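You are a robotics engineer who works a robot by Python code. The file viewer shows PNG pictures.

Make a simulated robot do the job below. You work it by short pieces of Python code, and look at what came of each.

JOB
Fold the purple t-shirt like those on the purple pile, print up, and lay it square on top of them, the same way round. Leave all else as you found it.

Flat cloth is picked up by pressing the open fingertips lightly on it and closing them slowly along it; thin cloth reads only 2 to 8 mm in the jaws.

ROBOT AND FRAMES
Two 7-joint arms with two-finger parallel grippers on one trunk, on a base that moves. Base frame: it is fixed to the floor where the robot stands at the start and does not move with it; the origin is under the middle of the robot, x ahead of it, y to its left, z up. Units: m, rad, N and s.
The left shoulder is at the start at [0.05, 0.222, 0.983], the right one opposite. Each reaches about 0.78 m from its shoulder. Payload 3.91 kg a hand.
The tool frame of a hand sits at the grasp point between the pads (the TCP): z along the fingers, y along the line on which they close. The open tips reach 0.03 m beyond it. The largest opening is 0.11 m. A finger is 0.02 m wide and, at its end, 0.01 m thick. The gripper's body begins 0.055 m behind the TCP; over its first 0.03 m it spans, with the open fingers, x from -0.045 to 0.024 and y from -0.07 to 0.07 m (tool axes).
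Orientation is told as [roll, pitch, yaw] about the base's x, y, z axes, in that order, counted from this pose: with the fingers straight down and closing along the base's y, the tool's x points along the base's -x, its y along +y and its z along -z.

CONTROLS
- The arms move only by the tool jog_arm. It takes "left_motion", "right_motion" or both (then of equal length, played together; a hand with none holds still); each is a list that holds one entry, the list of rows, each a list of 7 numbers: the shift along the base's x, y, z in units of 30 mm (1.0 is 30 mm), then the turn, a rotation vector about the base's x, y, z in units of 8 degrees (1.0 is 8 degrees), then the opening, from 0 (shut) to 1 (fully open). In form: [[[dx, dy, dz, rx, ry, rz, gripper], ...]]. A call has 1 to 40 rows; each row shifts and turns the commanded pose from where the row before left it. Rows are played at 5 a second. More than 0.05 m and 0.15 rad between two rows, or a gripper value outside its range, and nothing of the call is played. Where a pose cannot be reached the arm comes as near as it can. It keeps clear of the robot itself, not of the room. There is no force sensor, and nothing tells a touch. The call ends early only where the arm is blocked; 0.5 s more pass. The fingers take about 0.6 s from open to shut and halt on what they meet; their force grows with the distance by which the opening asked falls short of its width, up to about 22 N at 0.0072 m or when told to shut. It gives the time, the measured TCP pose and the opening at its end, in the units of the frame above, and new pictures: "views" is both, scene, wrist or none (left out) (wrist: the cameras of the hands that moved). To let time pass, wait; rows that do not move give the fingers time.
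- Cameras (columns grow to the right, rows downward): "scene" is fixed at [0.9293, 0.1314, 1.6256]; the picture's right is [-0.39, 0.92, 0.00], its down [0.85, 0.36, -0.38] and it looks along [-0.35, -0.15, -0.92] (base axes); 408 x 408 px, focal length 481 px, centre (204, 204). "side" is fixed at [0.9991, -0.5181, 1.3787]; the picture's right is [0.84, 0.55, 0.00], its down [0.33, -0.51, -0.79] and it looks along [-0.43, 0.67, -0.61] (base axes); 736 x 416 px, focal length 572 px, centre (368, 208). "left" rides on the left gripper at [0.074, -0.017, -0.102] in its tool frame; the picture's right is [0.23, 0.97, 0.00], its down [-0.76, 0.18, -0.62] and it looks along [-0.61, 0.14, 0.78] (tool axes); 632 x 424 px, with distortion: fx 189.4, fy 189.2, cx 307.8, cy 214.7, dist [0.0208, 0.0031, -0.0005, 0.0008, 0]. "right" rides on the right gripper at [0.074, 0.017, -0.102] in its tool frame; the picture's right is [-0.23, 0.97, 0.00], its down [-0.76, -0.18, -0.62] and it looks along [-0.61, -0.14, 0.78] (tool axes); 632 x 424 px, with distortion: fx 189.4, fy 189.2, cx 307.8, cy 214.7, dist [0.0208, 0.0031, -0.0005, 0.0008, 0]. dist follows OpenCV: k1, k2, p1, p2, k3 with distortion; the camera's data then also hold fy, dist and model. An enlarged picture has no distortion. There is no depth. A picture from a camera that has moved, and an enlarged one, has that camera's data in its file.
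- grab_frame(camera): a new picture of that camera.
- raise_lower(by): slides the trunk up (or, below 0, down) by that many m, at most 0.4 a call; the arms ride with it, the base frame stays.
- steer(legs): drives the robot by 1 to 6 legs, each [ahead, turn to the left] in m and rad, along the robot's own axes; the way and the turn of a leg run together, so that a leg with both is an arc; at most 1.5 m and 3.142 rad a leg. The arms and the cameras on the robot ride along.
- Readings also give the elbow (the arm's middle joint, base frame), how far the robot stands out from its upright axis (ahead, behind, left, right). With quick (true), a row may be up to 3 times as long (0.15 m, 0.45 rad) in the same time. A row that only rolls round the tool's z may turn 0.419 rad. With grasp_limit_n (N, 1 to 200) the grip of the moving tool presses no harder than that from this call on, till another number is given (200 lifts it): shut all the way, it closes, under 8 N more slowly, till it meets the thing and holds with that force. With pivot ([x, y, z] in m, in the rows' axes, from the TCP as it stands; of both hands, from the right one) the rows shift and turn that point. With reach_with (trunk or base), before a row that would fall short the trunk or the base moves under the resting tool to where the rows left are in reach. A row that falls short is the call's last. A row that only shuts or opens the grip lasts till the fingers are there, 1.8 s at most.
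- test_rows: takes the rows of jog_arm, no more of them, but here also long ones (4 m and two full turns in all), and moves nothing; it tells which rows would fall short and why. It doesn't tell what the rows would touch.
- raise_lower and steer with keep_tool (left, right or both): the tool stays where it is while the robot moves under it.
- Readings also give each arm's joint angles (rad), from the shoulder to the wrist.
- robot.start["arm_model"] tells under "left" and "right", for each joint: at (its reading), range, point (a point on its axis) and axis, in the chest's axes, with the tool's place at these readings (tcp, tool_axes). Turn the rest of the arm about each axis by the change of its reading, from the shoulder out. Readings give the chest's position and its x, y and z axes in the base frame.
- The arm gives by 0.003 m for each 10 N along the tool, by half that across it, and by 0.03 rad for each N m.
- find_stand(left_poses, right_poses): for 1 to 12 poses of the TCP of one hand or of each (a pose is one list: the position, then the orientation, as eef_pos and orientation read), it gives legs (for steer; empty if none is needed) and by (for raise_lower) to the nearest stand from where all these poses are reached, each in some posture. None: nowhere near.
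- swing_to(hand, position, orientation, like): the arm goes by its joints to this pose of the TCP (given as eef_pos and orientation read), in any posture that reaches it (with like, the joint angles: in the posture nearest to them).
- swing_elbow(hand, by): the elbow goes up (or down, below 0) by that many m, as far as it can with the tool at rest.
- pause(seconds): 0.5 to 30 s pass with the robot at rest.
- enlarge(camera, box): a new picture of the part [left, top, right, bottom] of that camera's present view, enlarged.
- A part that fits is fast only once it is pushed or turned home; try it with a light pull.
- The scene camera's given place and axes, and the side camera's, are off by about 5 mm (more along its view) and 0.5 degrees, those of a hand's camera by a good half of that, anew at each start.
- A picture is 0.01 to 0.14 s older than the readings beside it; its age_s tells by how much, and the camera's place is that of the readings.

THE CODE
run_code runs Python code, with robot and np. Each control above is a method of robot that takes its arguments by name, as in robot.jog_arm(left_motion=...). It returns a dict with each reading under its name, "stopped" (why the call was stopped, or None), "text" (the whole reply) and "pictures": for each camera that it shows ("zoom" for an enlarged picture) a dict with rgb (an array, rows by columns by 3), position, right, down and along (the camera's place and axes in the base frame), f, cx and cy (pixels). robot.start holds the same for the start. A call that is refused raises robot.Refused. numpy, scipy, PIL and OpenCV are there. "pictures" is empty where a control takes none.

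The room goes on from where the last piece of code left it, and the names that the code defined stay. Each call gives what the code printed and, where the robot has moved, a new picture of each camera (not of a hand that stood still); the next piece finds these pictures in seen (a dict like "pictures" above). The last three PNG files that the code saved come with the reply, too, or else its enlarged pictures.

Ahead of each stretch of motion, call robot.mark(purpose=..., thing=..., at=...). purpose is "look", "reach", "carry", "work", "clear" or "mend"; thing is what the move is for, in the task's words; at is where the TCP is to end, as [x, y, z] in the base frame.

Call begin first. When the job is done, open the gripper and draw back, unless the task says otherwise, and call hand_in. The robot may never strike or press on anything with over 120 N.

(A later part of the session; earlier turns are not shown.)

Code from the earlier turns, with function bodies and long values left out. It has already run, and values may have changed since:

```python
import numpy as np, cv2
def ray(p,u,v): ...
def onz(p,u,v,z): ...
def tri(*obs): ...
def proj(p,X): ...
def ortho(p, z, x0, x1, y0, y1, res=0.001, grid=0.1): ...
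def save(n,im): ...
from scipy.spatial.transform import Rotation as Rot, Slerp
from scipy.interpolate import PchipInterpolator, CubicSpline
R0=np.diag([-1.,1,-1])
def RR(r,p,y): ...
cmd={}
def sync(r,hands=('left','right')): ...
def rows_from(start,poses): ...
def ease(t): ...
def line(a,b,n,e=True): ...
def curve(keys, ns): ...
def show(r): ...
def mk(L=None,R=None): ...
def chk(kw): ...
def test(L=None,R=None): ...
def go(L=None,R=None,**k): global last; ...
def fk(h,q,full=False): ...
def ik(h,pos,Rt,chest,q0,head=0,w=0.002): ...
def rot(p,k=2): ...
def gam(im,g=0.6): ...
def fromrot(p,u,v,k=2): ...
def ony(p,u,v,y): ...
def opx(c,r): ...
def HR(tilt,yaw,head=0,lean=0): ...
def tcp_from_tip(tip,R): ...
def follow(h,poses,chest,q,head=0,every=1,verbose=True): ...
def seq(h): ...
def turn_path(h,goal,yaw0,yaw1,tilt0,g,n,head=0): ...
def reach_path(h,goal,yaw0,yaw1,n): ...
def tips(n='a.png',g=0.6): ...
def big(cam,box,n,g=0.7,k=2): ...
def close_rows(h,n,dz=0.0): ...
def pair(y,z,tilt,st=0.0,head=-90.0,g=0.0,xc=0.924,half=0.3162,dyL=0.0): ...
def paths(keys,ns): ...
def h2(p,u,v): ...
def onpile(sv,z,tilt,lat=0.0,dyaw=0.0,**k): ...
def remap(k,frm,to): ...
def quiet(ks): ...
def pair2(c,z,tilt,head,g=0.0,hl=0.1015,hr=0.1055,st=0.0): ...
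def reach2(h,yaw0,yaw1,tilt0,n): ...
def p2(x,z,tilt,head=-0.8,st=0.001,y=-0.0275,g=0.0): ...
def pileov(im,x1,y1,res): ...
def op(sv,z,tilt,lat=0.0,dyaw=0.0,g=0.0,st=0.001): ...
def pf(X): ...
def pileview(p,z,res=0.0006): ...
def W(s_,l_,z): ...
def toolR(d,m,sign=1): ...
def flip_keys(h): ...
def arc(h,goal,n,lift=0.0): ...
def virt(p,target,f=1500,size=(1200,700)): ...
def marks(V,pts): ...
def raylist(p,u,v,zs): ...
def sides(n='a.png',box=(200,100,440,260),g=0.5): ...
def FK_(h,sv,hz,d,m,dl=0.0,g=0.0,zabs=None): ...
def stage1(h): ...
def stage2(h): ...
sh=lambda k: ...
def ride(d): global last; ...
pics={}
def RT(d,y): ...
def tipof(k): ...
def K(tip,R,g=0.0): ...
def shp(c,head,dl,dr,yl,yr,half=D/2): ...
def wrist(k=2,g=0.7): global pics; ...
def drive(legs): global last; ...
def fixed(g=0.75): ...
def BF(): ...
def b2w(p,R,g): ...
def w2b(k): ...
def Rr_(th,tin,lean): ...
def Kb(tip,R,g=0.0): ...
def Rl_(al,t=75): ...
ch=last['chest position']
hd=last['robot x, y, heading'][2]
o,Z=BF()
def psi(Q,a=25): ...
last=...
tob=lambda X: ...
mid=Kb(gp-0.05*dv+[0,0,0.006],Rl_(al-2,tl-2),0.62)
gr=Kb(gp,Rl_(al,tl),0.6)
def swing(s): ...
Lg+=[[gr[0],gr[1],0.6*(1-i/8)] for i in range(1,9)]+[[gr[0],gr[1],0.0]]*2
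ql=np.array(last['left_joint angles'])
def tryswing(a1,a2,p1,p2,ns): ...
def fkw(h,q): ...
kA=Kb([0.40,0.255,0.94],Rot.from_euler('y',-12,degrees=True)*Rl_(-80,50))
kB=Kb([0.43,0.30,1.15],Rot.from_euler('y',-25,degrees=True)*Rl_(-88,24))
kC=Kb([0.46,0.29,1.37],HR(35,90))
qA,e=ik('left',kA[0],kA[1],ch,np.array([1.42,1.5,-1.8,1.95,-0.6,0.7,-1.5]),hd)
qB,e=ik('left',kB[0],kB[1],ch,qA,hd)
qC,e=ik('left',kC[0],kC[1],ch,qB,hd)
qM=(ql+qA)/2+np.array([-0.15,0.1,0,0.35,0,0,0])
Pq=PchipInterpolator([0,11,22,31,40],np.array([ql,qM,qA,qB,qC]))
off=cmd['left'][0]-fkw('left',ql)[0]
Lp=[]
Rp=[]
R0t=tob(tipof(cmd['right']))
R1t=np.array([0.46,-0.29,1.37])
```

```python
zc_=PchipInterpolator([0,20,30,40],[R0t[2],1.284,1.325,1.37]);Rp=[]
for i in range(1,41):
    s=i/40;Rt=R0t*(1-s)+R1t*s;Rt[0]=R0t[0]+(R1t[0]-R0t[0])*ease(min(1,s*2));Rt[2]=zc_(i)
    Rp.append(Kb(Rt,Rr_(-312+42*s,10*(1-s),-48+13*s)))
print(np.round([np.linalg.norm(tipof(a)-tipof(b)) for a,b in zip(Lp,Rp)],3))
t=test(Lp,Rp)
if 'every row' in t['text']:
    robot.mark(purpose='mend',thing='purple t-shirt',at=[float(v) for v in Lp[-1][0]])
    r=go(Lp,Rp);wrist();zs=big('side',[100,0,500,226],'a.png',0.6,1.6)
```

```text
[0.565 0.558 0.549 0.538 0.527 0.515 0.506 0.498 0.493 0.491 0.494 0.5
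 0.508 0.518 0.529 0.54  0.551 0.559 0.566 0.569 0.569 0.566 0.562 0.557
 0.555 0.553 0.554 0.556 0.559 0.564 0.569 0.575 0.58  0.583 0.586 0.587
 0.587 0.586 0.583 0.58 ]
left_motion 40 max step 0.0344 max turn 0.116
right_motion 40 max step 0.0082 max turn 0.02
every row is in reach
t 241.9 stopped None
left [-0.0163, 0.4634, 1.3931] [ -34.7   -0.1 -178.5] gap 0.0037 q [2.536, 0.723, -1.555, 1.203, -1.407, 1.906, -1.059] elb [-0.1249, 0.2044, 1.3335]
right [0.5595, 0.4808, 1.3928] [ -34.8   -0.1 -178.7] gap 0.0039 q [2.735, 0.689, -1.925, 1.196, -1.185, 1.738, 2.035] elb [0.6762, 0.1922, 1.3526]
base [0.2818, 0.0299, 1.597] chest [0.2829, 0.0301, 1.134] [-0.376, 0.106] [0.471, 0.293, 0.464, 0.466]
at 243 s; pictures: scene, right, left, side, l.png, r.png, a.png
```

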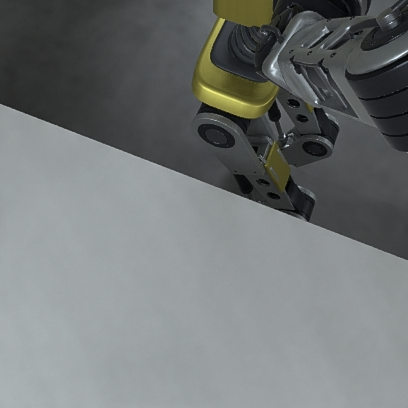

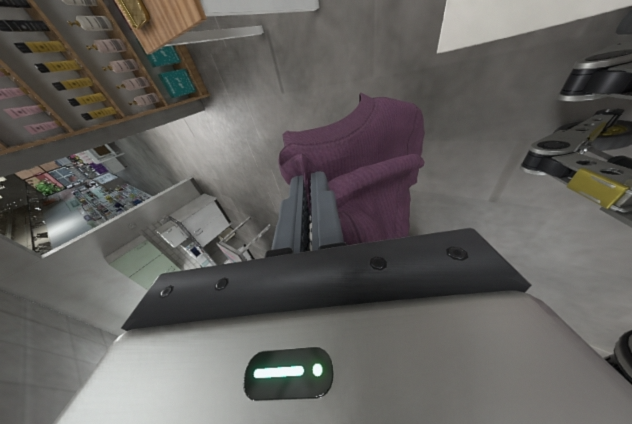

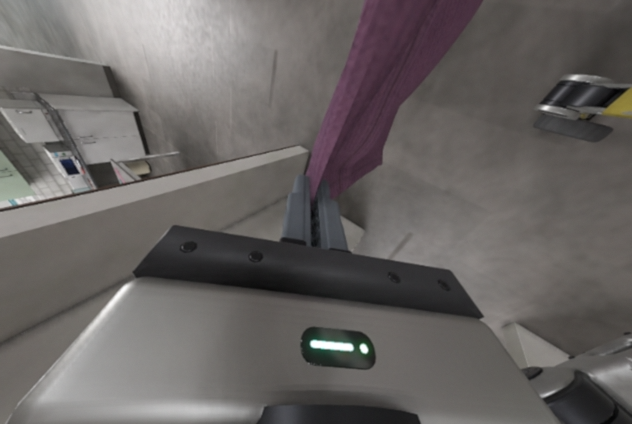

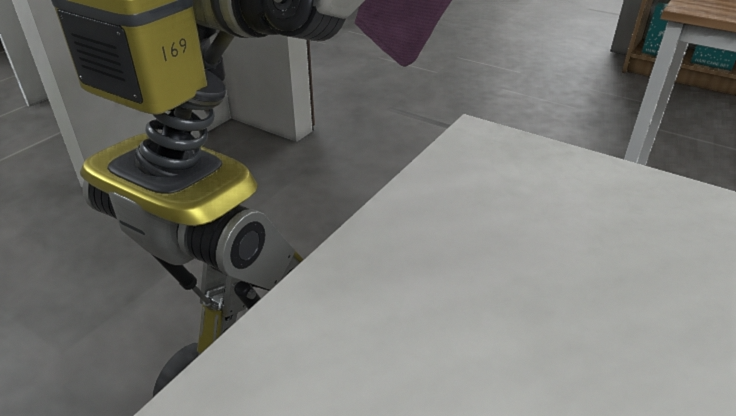

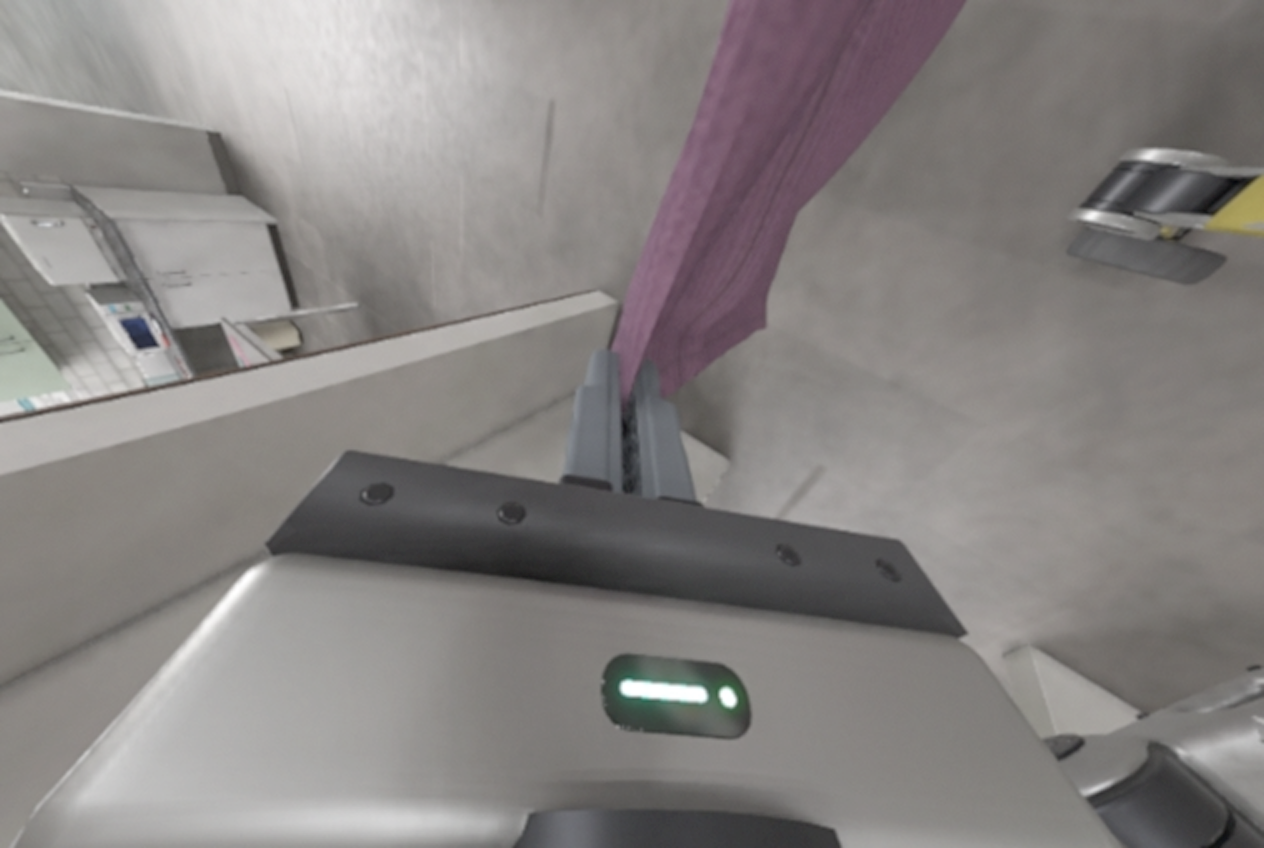

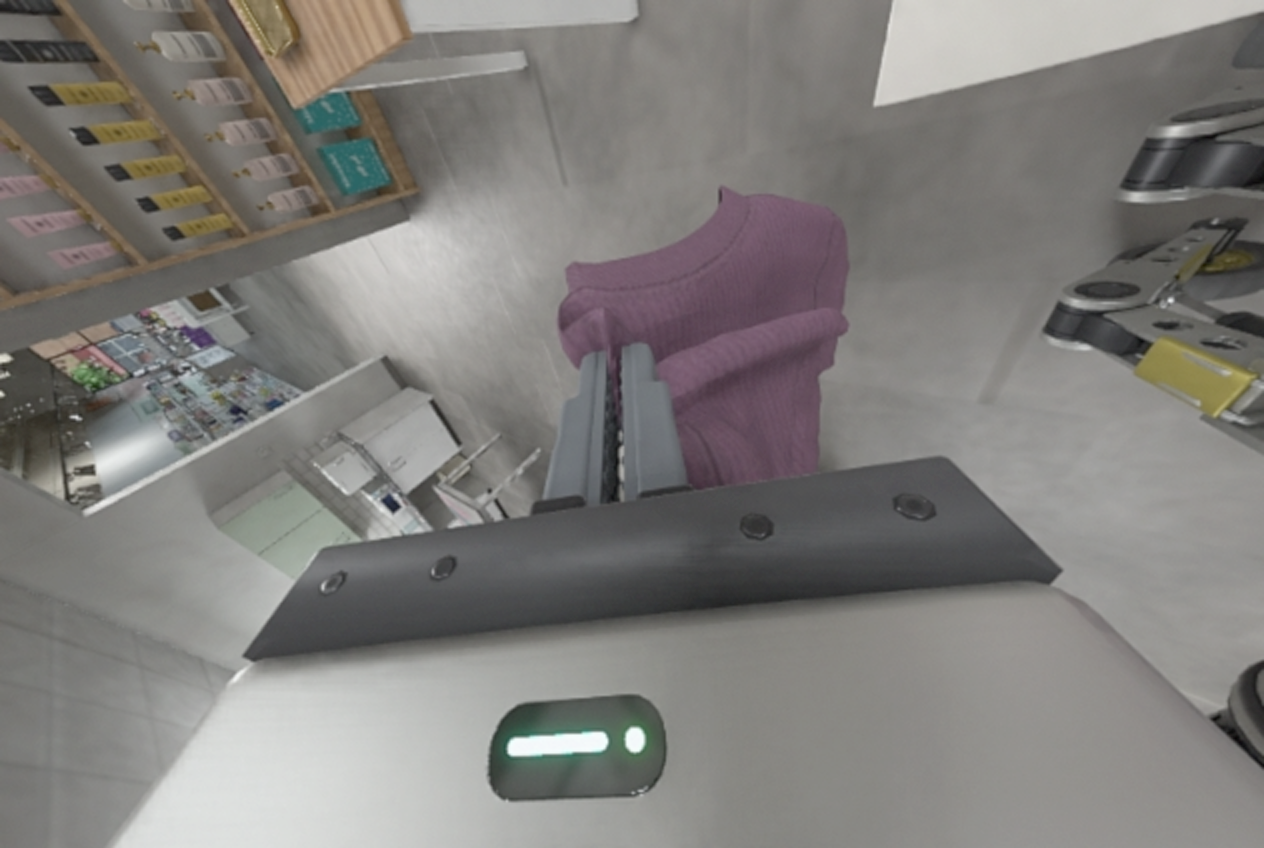

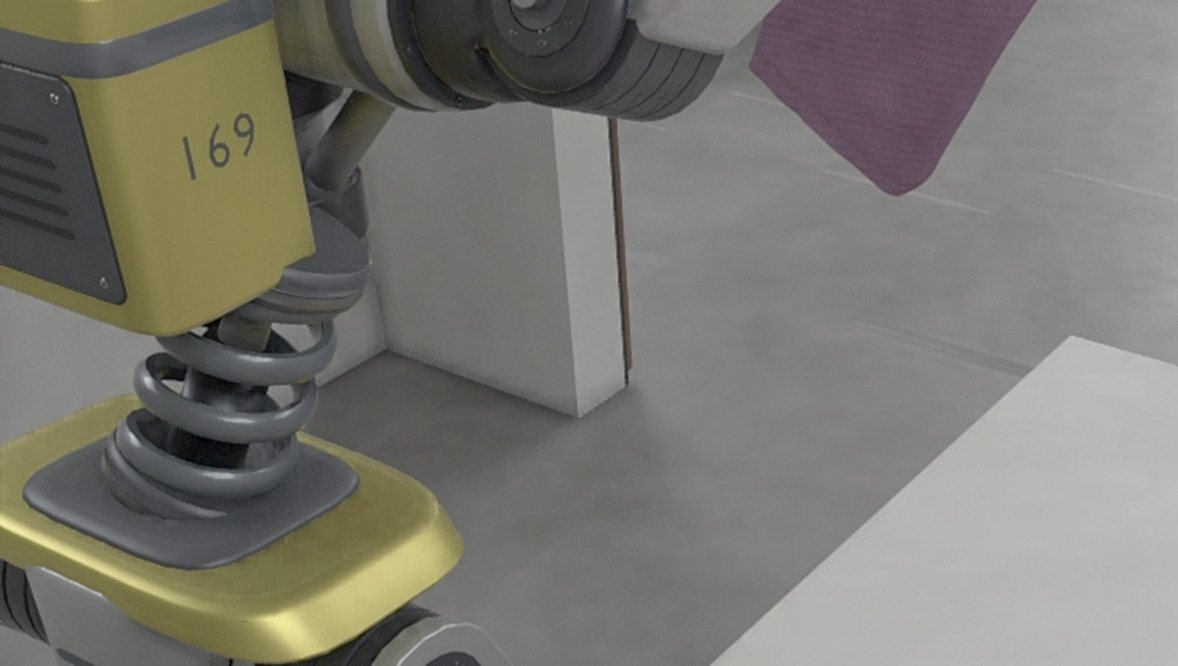

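```python
def sim(legs,p):
    x,y,h=p
    for d,t in legs:
        if abs(t)<1e-9: x+=d*np.cos(h);y+=d*np.sin(h)
        else: R_=d/t;x+=R_*(np.sin(h+t)-np.sin(h));y+=-R_*(np.cos(h+t)-np.cos(h));h+=t
    return np.array([x,y,np.degrees(h)])
p0=last['robot x, y, heading']
legs=[[0.57,-(p0[2]-np.pi/2)],[0.32*np.pi/2,-np.pi/2],[0.265,0],[0.04*np.pi/2,-np.pi/2]]
print(sim(legs,p0))
robot.mark(purpose='mend',thing='purple t-shirt',at=[0.61,0.42,1.39])
r=drive(legs)
wrist();zs=big('side',[400,0,736,190],'a.png',0.6,1.6)
```

```text
[  0.8993   0.8798 -90.    ]
t 255.5 stopped None
left [1.1967, 0.4637, 1.3939] [-34.8   0.3   0.6] gap 0.0035 q [2.534, 0.724, -1.546, 1.203, -1.407, 1.904, -1.061] elb [1.3134, 0.7209, 1.3291]
right [0.6211, 0.4551, 1.3931] [-34.9   0.1   0.6] gap 0.0039 q [2.735, 0.689, -1.923, 1.197, -1.187, 1.74, 2.035] elb [0.507, 0.7437, 1.3556]
base [0.905, 0.905, -1.561] chest [0.9028, 0.9013, 1.1353] [-0.377, 0.106] [0.47, 0.293, 0.465, 0.466]
left cmd-meas [0.0026 0.0014 0.0006]
right cmd-meas [-0.0017  0.0043  0.0015]
at 257 s; pictures: scene, right, left, side, l.png, r.png, a.png
```

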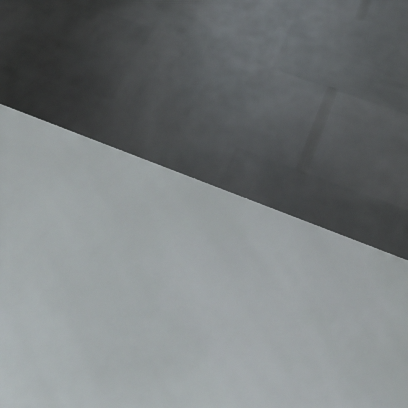

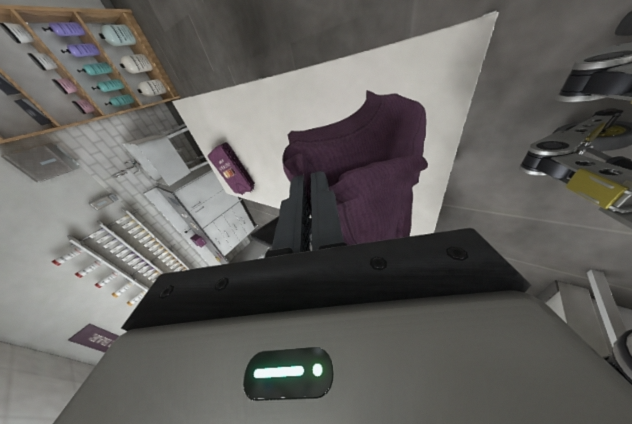

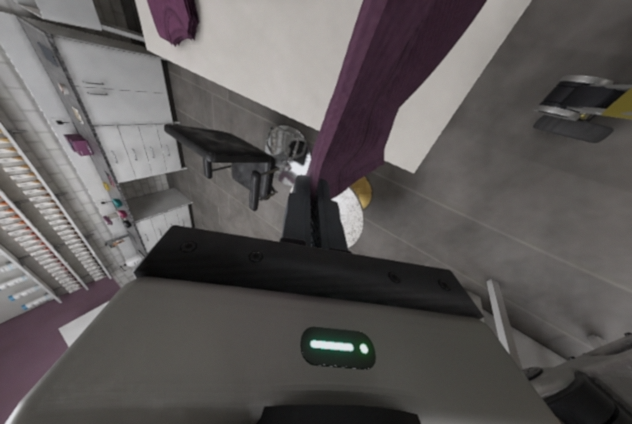

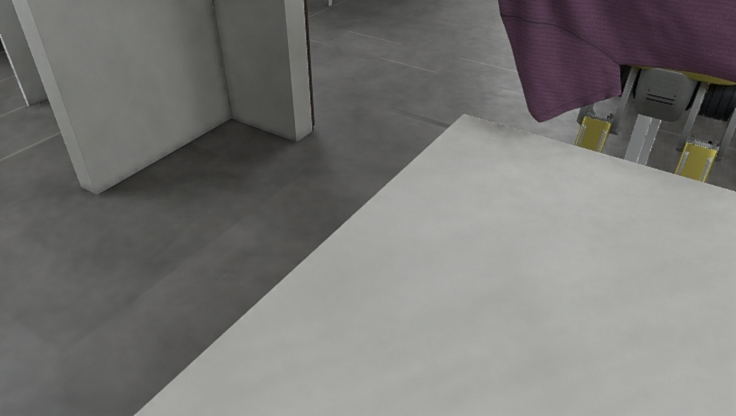

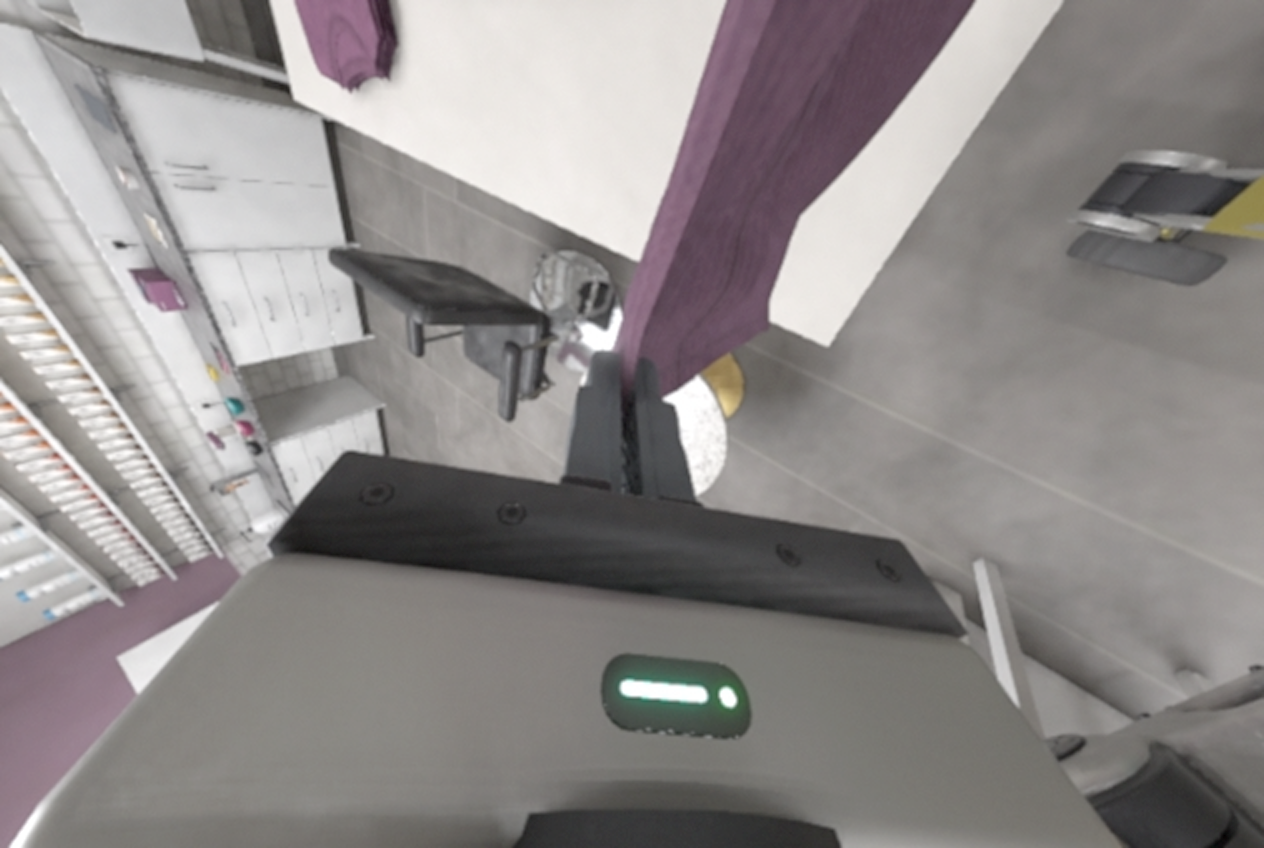

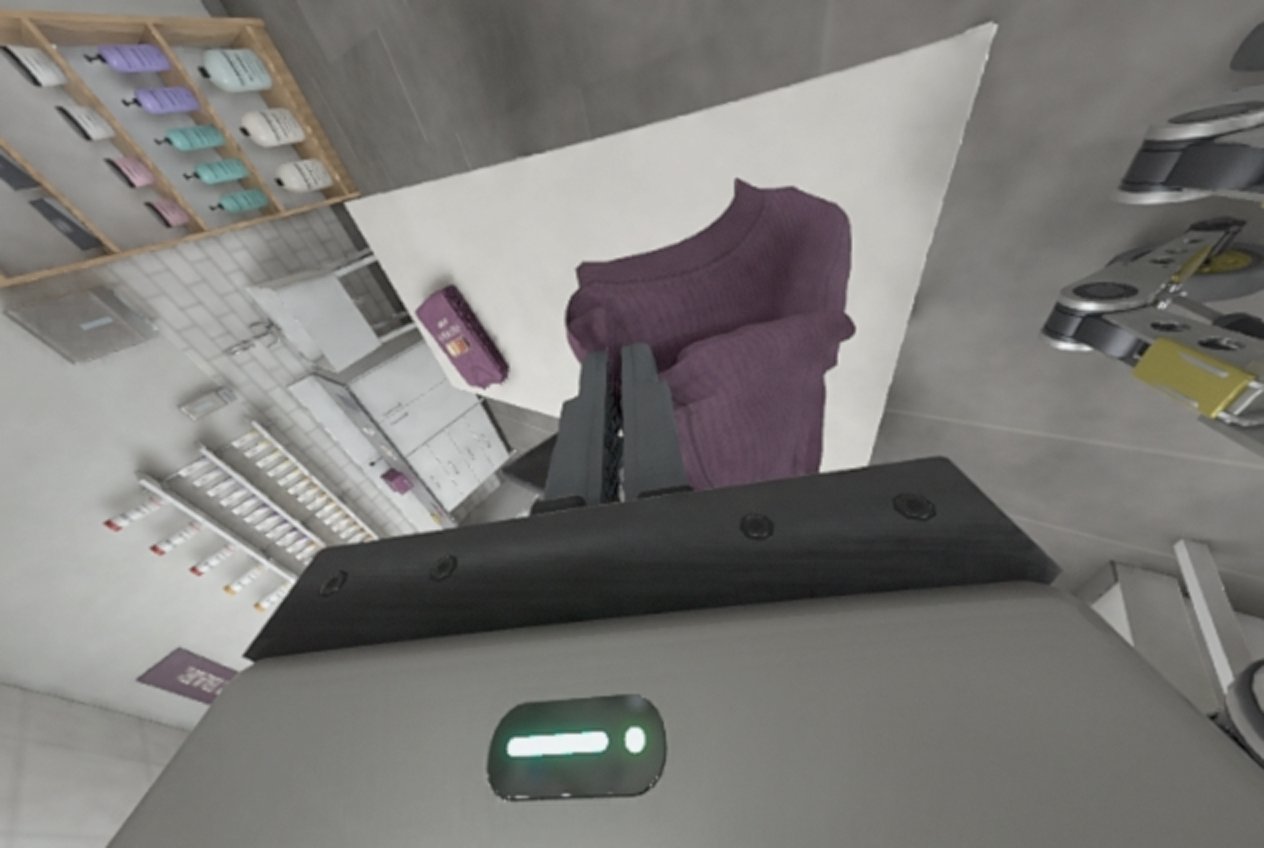

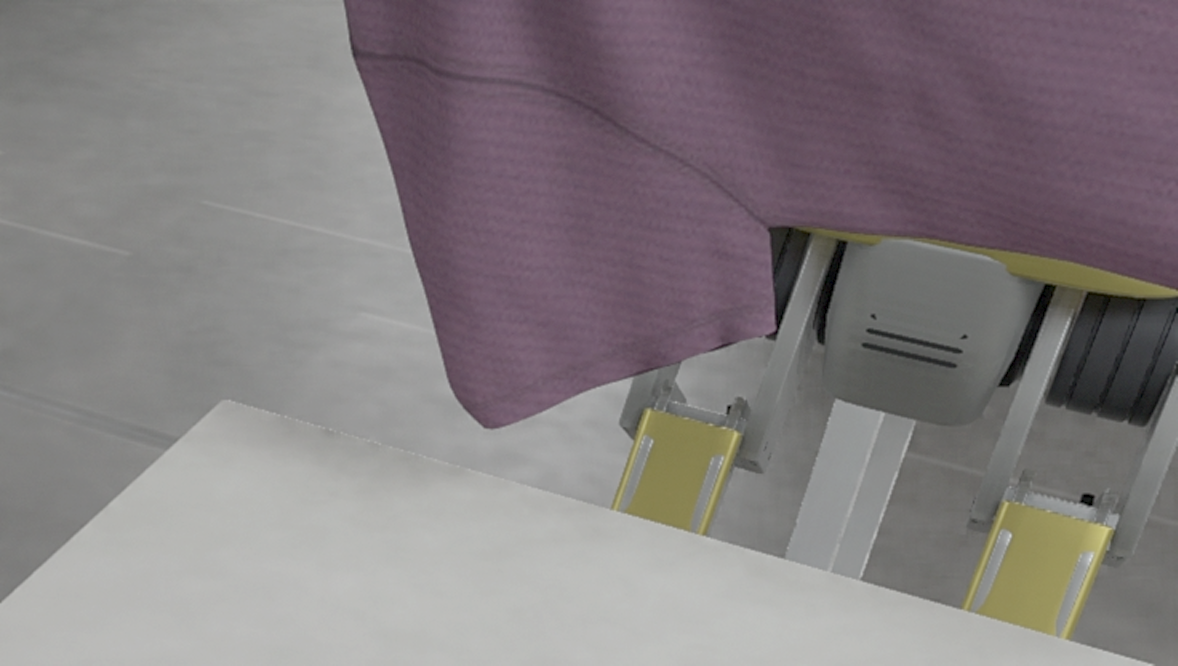

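```python
for n,uv in (('tip',(492,428)),('tip2',(452,388)),('cufflow',(775,332)),('armpit',(770,228)),('shoulder pt',(352,52)),('seam',(1170,288))):
    print(n,ony(zs,uv[0]/1.6,uv[1]/1.6,0.465).round(3))
print(tipof(cmd['left']),tipof(cmd['right']))
zl=big('left',[250,60,430,230],'b.png',0.5,2)
zr=big('right',[260,80,440,250],'c.png',0.5,2)
```

```text
tip [0.748 0.465 0.85 ]
tip2 [0.723 0.465 0.867]
cufflow [0.874 0.465 0.941]
armpit [0.858 0.465 0.991]
shoulder pt [0.64  0.465 1.034]
seam [1.025 0.465 1.002]
[1.1995 0.4479 1.37  ] [0.6195 0.4422 1.37  ]
at 257 s; pictures: b.png, c.png
```

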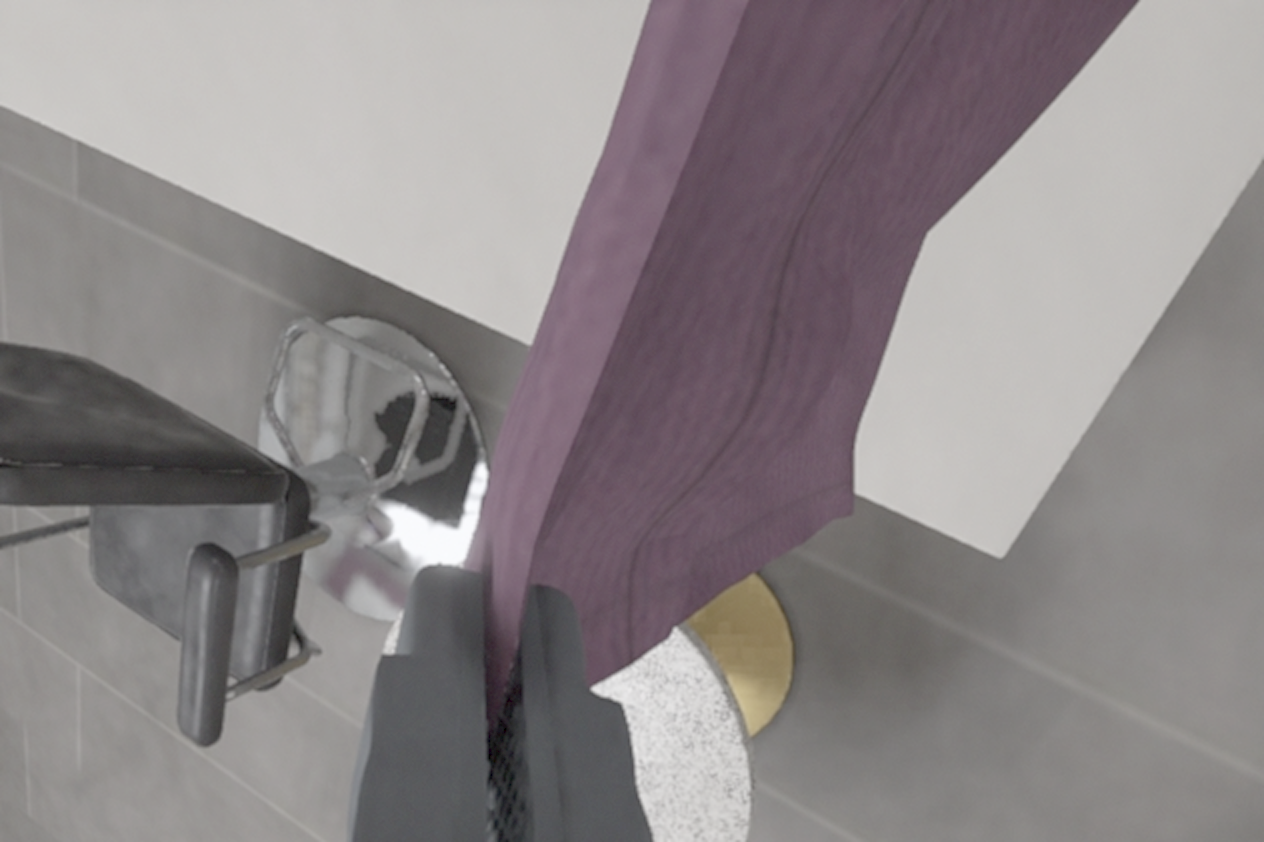

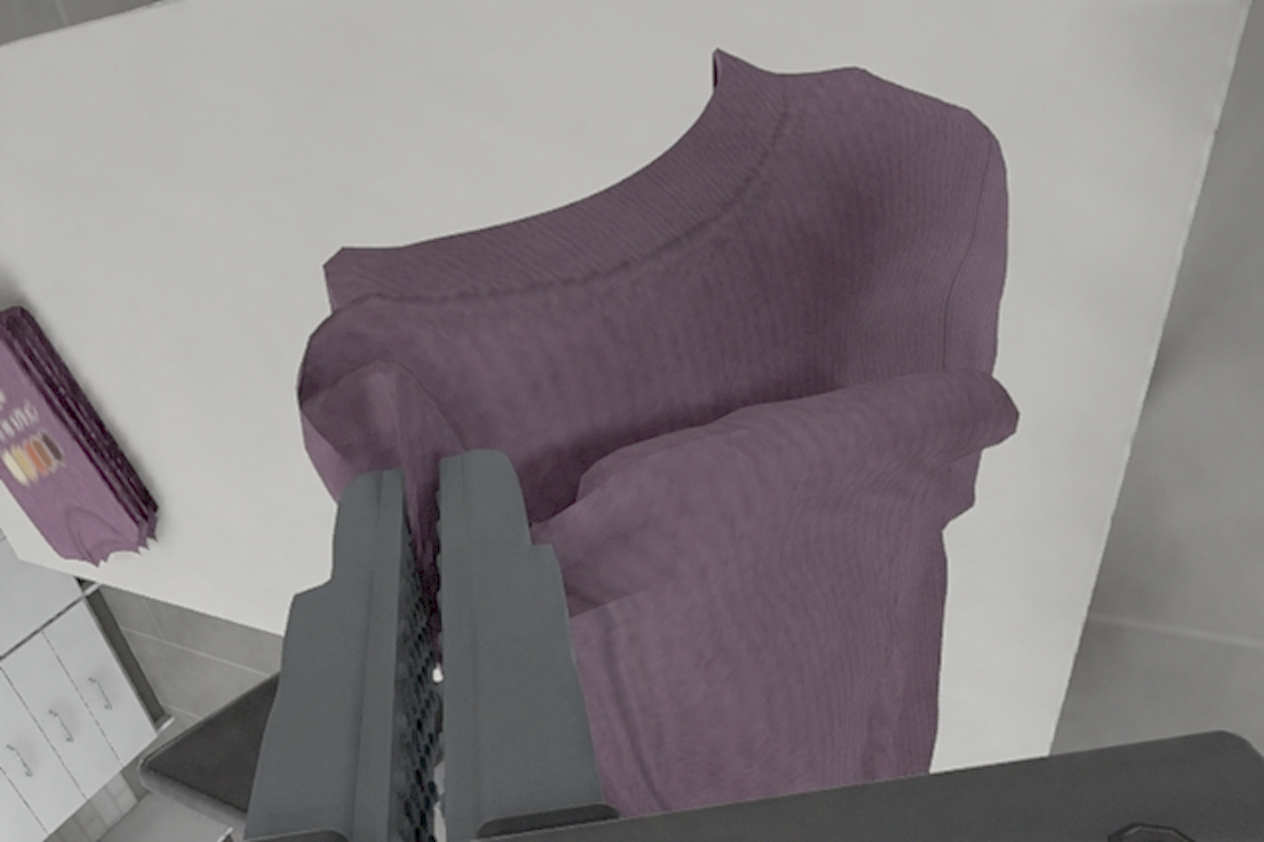

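```python
def pr3(y,z,tilt,D=0.589,xc=0.902,g=0.0,dy=0.0):
    return {'left':K([xc+D/2,y+dy,z],HR(tilt,90,-90),g),'right':K([xc-D/2,y,z],HR(tilt,-270,-90),g)}
Lp,Rp=paths([pr3(0.525,1.345,35,0.587),pr3(0.485,1.29,35),pr3(0.37,1.18,37),pr3(0.27,1.083,40)],[7,5,8,8])
t=test(Lp,Rp)
if 'every row' in t['text']:
    robot.mark(purpose='work',thing='purple t-shirt',at=[float(v) for v in Lp[-1][0]])
    r=go(Lp,Rp);fixed();wrist()
```

```text
left_motion 28 max step 0.0214 max turn 0.007
right_motion 28 max step 0.0219 max turn 0.007
every row is in reach
t 263.1 stopped None
left [1.1957, 0.2884, 1.1057] [-39.5   0.1   0.2] gap 0.0035 q [1.941, 0.845, -1.738, 1.452, -1.744, 1.141, -0.915] elb [1.3363, 0.6585, 1.2075]
right [0.6084, 0.285, 1.1046] [-39.9   0.1   0.2] gap 0.0039 q [2.147, 0.836, -2.059, 1.464, -1.602, 0.991, 2.239] elb [0.4735, 0.6643, 1.2431]
base [0.905, 0.905, -1.561] chest [0.9034, 0.9005, 1.1338] [-0.377, 0.106] [0.644, 0.293, 0.497, 0.502]
at 265 s; pictures: scene, right, left, side, si.png, l.png, r.png
```

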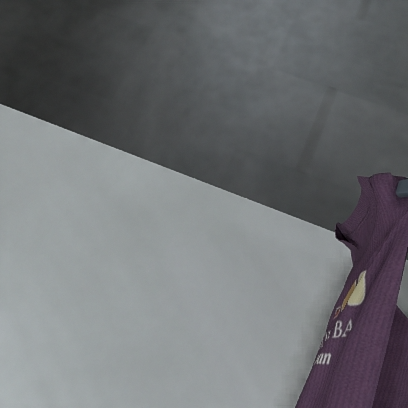

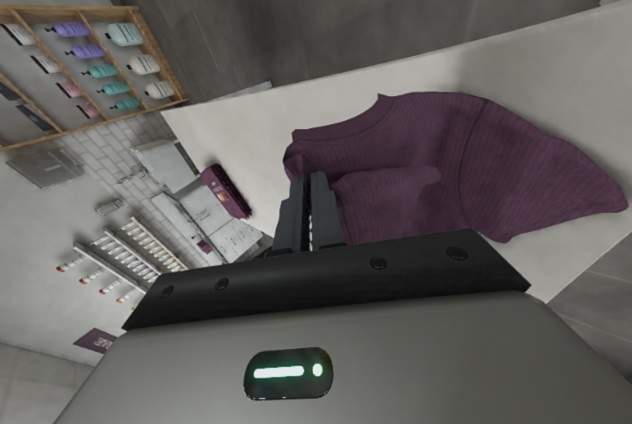

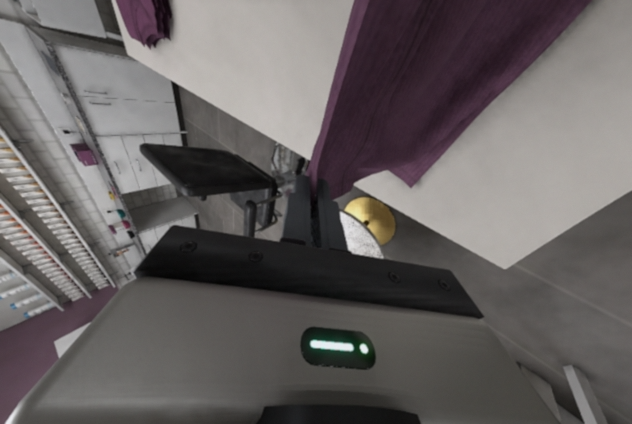

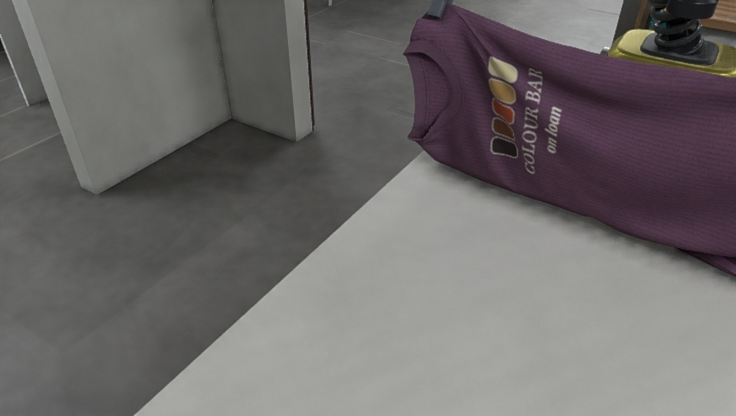

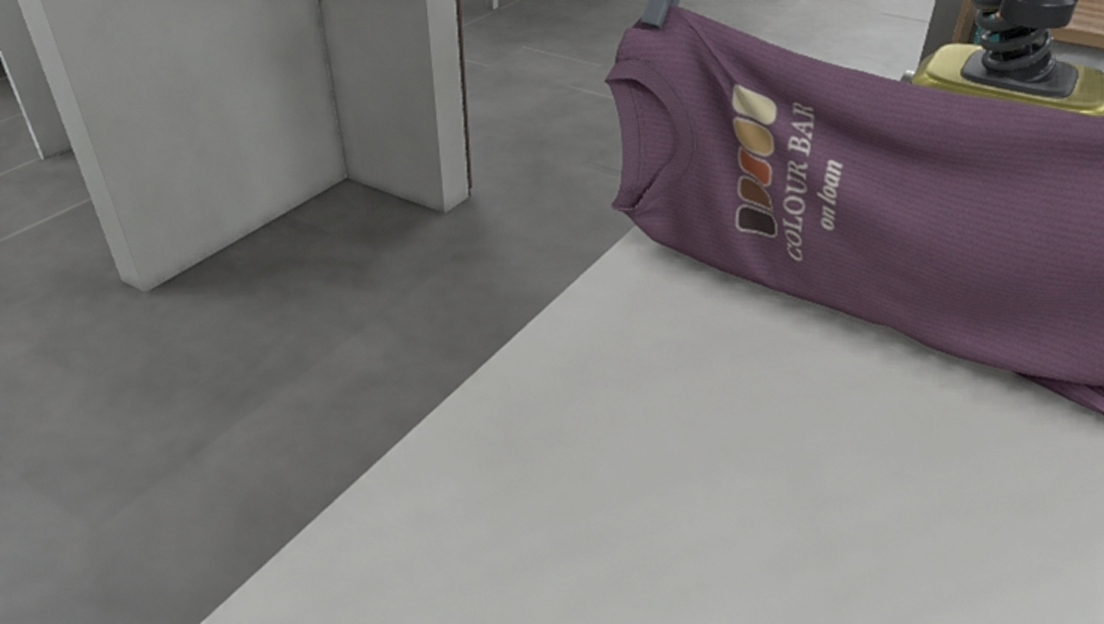

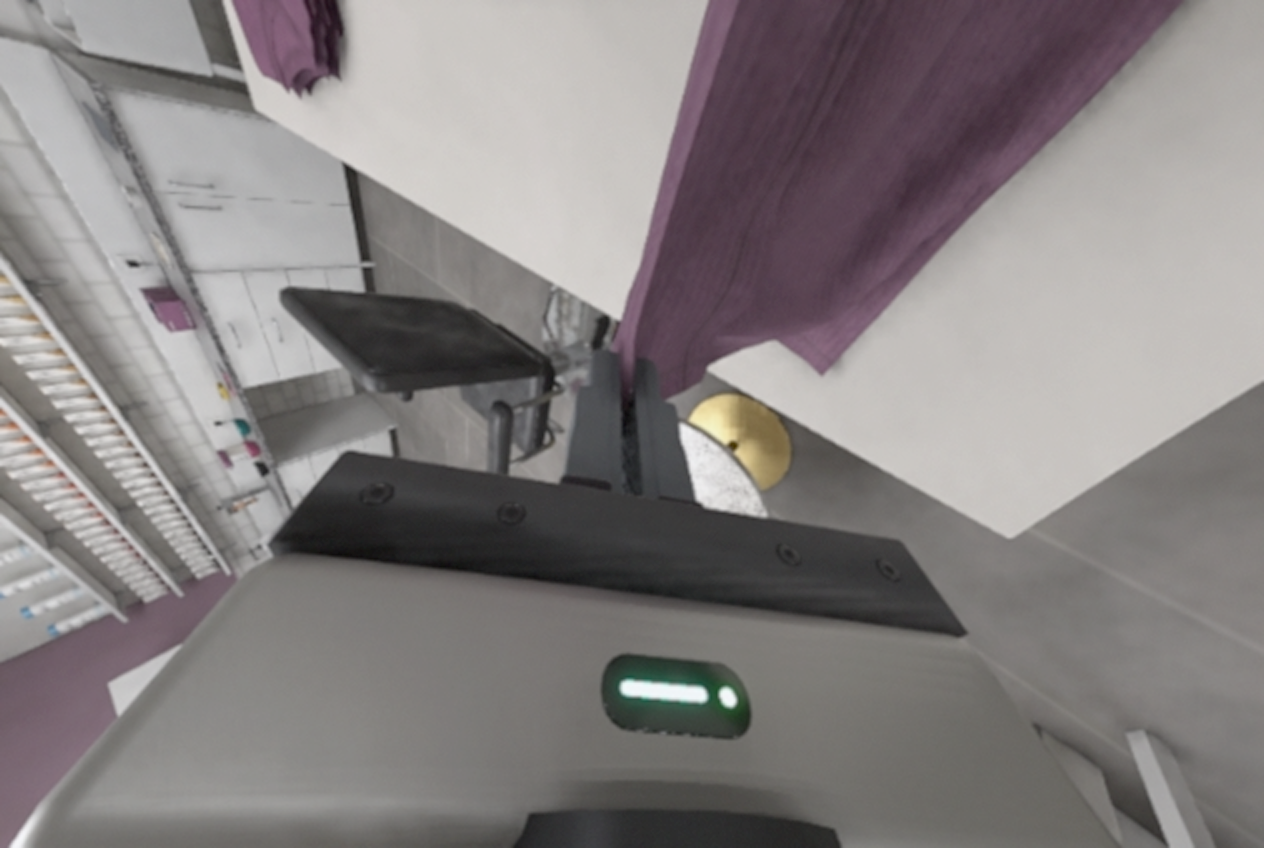

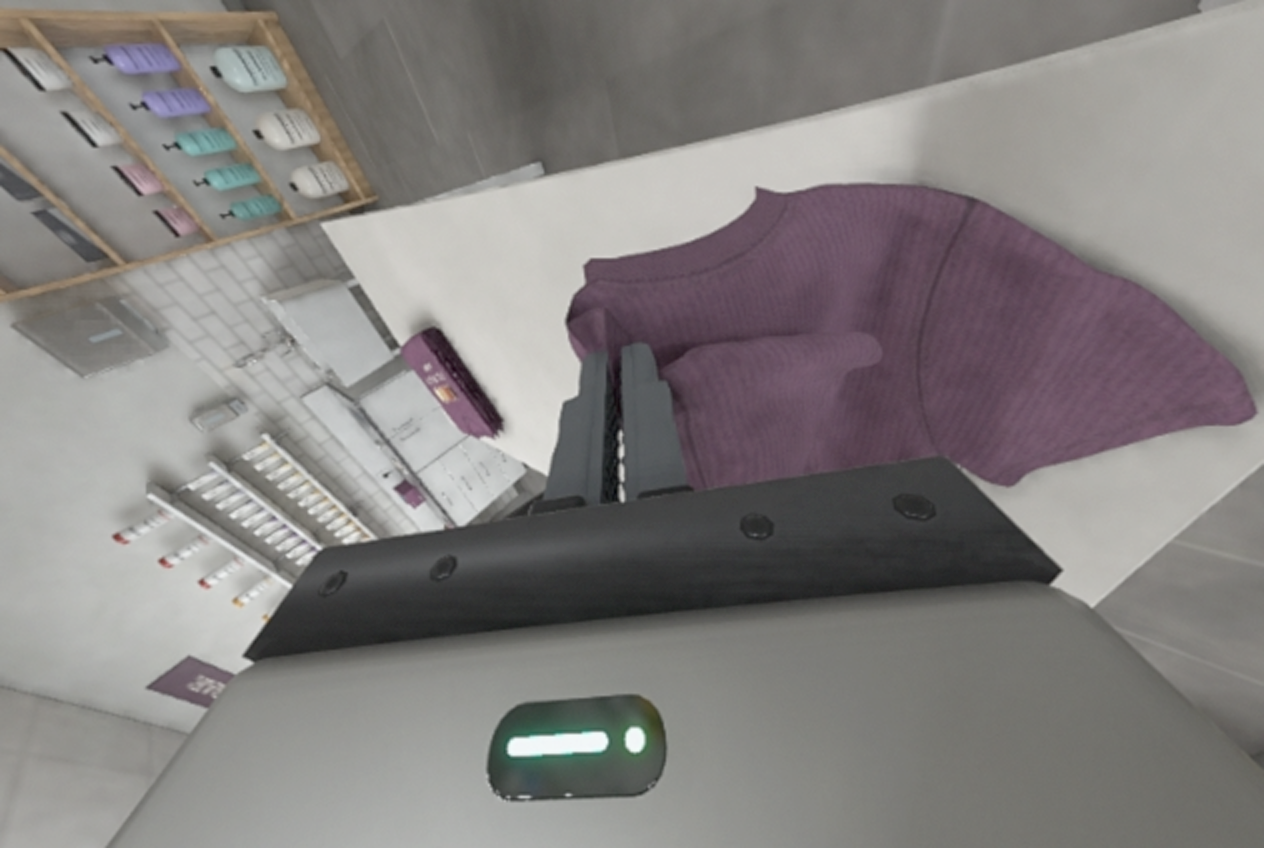

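```python
zs=big('side',[390,0,736,200],'a.png',0.65,1.8)
a=ortho(pics['left'],0.805,0.5,1.32,0.1,0.56);b=ortho(pics['right'],0.805,0.5,1.32,0.1,0.56)
save('o.png',gam(np.hstack([a,b]),0.6))
im=zs['rgb'].astype(int);m=(im[...,0]-im[...,1]>12)&(im[...,2]-im[...,1]>8)
for u in range(90,736,40):
    v=np.argmax(m[:,u]);print(u,v,ony(zs,u,v,0.275).round(3))
```

```text
90 31 [0.589 0.275 1.078]
130 19 [0.621 0.275 1.093]
170 18 [0.652 0.275 1.099]
210 34 [0.684 0.275 1.094]
250 50 [0.714 0.275 1.088]
290 66 [0.744 0.275 1.083]
330 80 [0.774 0.275 1.079]
370 92 [0.802 0.275 1.077]
410 102 [0.829 0.275 1.076]
450 112 [0.855 0.275 1.075]
490 121 [0.881 0.275 1.074]
530 130 [0.905 0.275 1.074]
570 136 [0.929 0.275 1.075]
610 142 [0.952 0.275 1.077]
650 148 [0.974 0.275 1.078]
690 156 [0.996 0.275 1.079]
730 162 [1.017 0.275 1.08 ]
at 265 s; pictures: a.png, o.png
```

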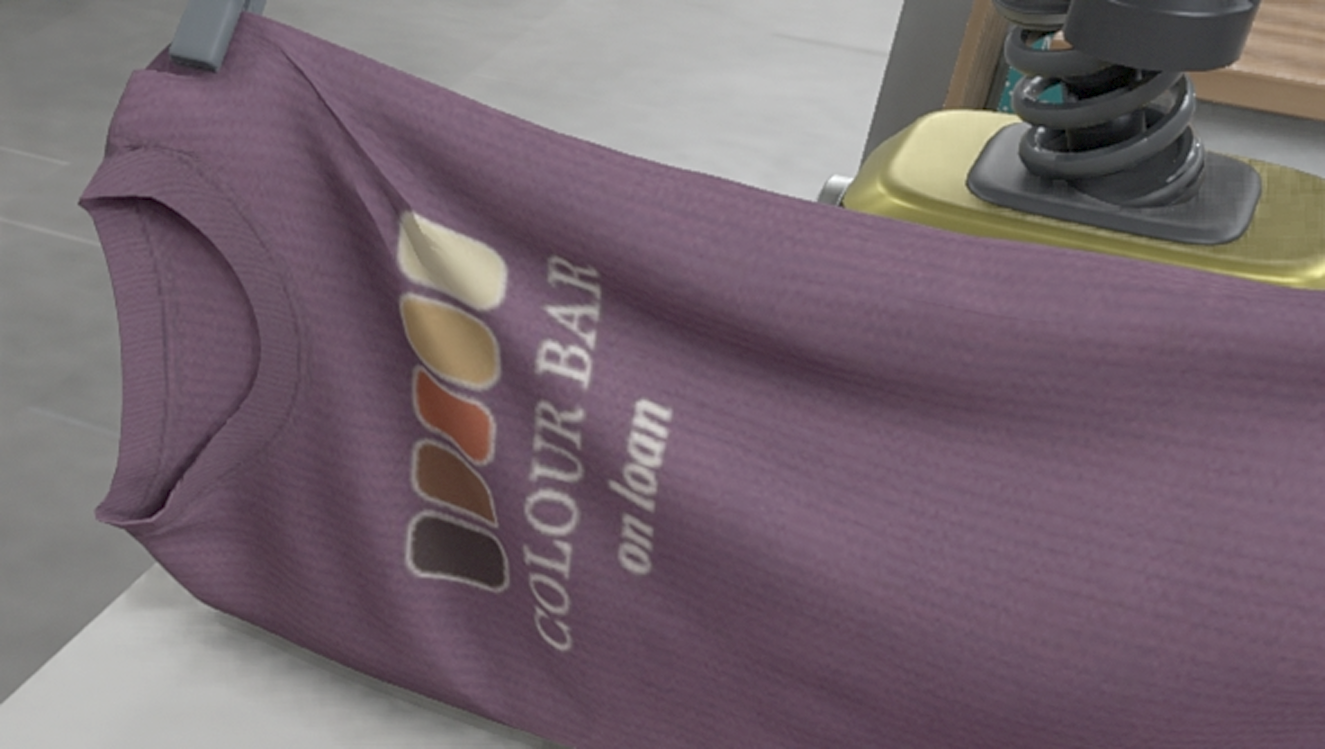

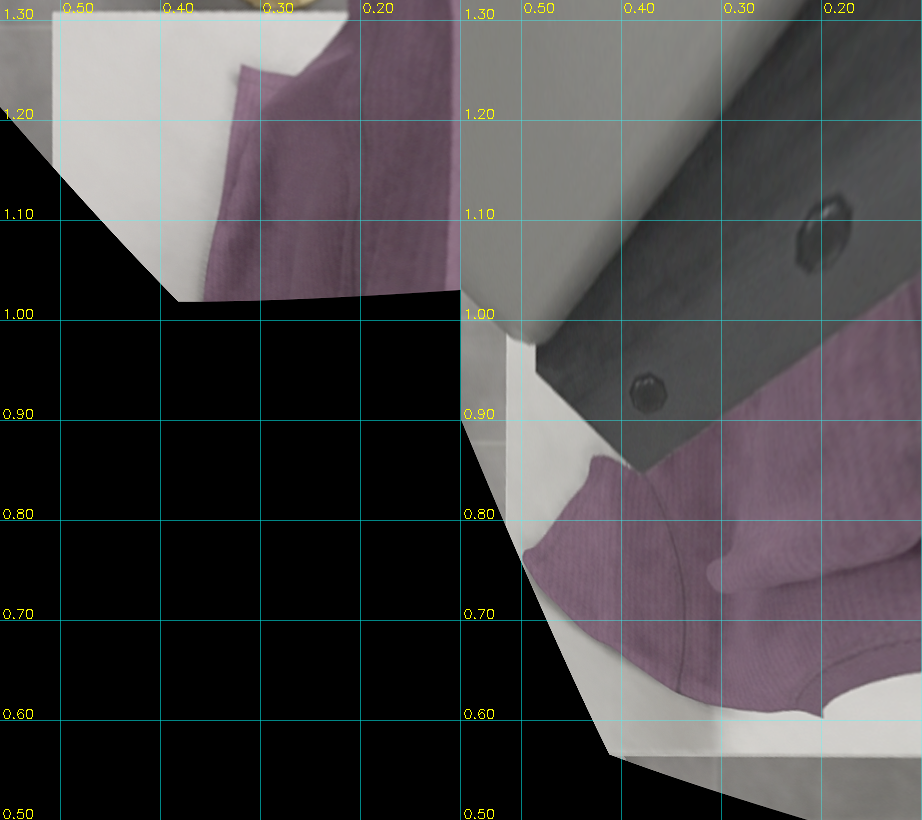

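```python
r=robot.steer(legs=[[0.285,-0.009]],keep_tool='both');show(r);last=r
if r['stopped']: print(r['text'])
for h in cmd: print(h,(cmd[h][0]-np.array(r[h+'_eef_pos'])).round(4))
ch=last['chest position'];hd=last['robot x, y, heading'][2]
```

```text
t 269.9 stopped None
left [1.1989, 0.2915, 1.1058] [-39.8   0.2   0. ] gap 0.0037 q [2.133, 1.459, -1.609, 2.423, -1.705, 1.464, -0.604] elb [1.4221, 0.5698, 1.1618]
right [0.6099, 0.2864, 1.104] [-39.9  -0.1   0.5] gap 0.0039 q [2.515, 1.477, -2.016, 2.416, -1.705, 1.422, 2.517] elb [0.3877, 0.5745, 1.1704]
base [0.9066, 0.6655, -1.562] chest [0.9053, 0.6652, 1.1352] [-0.377, 0.106] [0.404, 0.293, 0.577, 0.58]
left [-0.0024 -0.0022  0.0002]
right [-0.0024  0.0029  0.002 ]
at 270 s; pictures: scene, left, side
```

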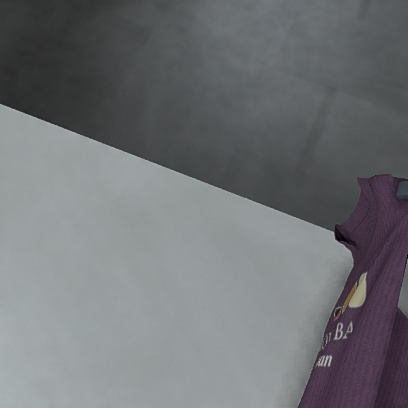

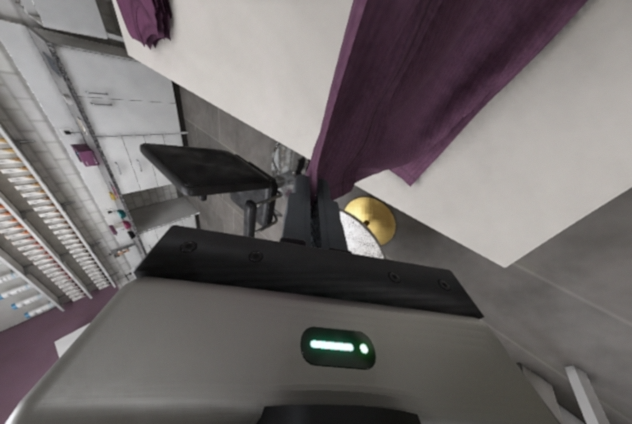

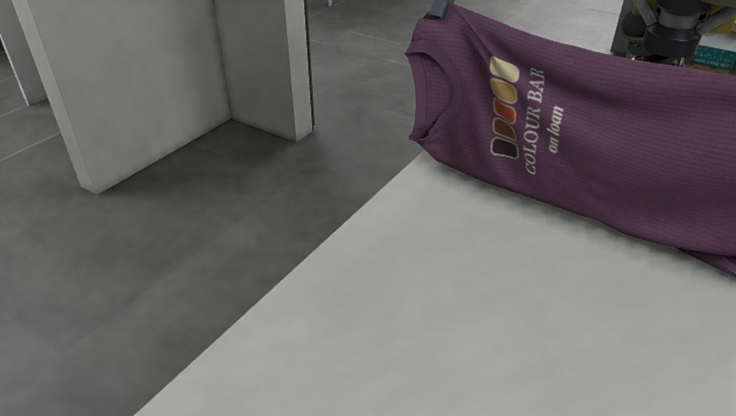

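```python
sync(last)
r=drive([[0.043,0]])
sync(last);ch=last['chest position'];hd=last['robot x, y, heading'][2]
print(tipof(cmd['left']),tipof(cmd['right']))
ks=[pr3(0.205,1.025,33,0.590,0.904),pr3(0.10,0.922,22,0.591,0.904),pr3(0.03,0.852,12,0.592,0.904),pr3(-0.005,0.819,7,0.592,0.904)]
Lp,Rp=paths(ks,[5,8,7,5])
t=test(Lp,Rp)
if 'every row' in t['text']:
    Lp,Rp=paths(ks[:2],[5,8])
    robot.mark(purpose='work',thing='purple t-shirt',at=[float(v) for v in ks[-1]['left'][0]])
    r=go(Lp,Rp);fixed();wrist()
```

```text
t 271.6 stopped None
left [1.1979, 0.2485, 1.1063] [-39.8   0.2   0. ] gap 0.0037 q [2.133, 1.459, -1.609, 2.423, -1.705, 1.464, -0.604] elb [1.4226, 0.5286, 1.1618]
right [0.6105, 0.2422, 1.1028] [-39.9  -0.1   0.5] gap 0.0039 q [2.515, 1.477, -2.016, 2.416, -1.705, 1.422, 2.517] elb [0.3896, 0.533, 1.1678]
base [0.9055, 0.617, -1.567] chest [0.9064, 0.6196, 1.1344] [-0.377, 0.106] [0.404, 0.293, 0.577, 0.58]
left cmd-meas [-0.002  -0.007  -0.0005]
right cmd-meas [-0.0036 -0.0028  0.0012]
[1.1978 0.2293 1.0832] [0.6107 0.223  1.0798]
left_motion 25 max step 0.0206 max turn 0.025
right_motion 25 max step 0.021 max turn 0.025
every row is in reach
t 275.4 stopped None
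left [1.1993, 0.1101, 0.948] [-22.1   0.1   0.1] gap 0.0037 q [1.763, 1.038, -1.85, 1.796, -1.78, 1.159, -0.763] elb [1.3772, 0.4092, 1.1576]
right [0.6094, 0.112, 0.9518] [-22.3   0.2   0.1] gap 0.0039 q [1.997, 1.021, -2.142, 1.82, -1.698, 1.049, 2.405] elb [0.4405, 0.4075, 1.1913]
base [0.9055, 0.6168, -1.567] chest [0.9051, 0.6211, 1.1339] [-0.377, 0.106] [0.543, 0.293, 0.536, 0.539]
at 276 s; pictures: scene, right, left, side, si.png, l.png, r.png
```

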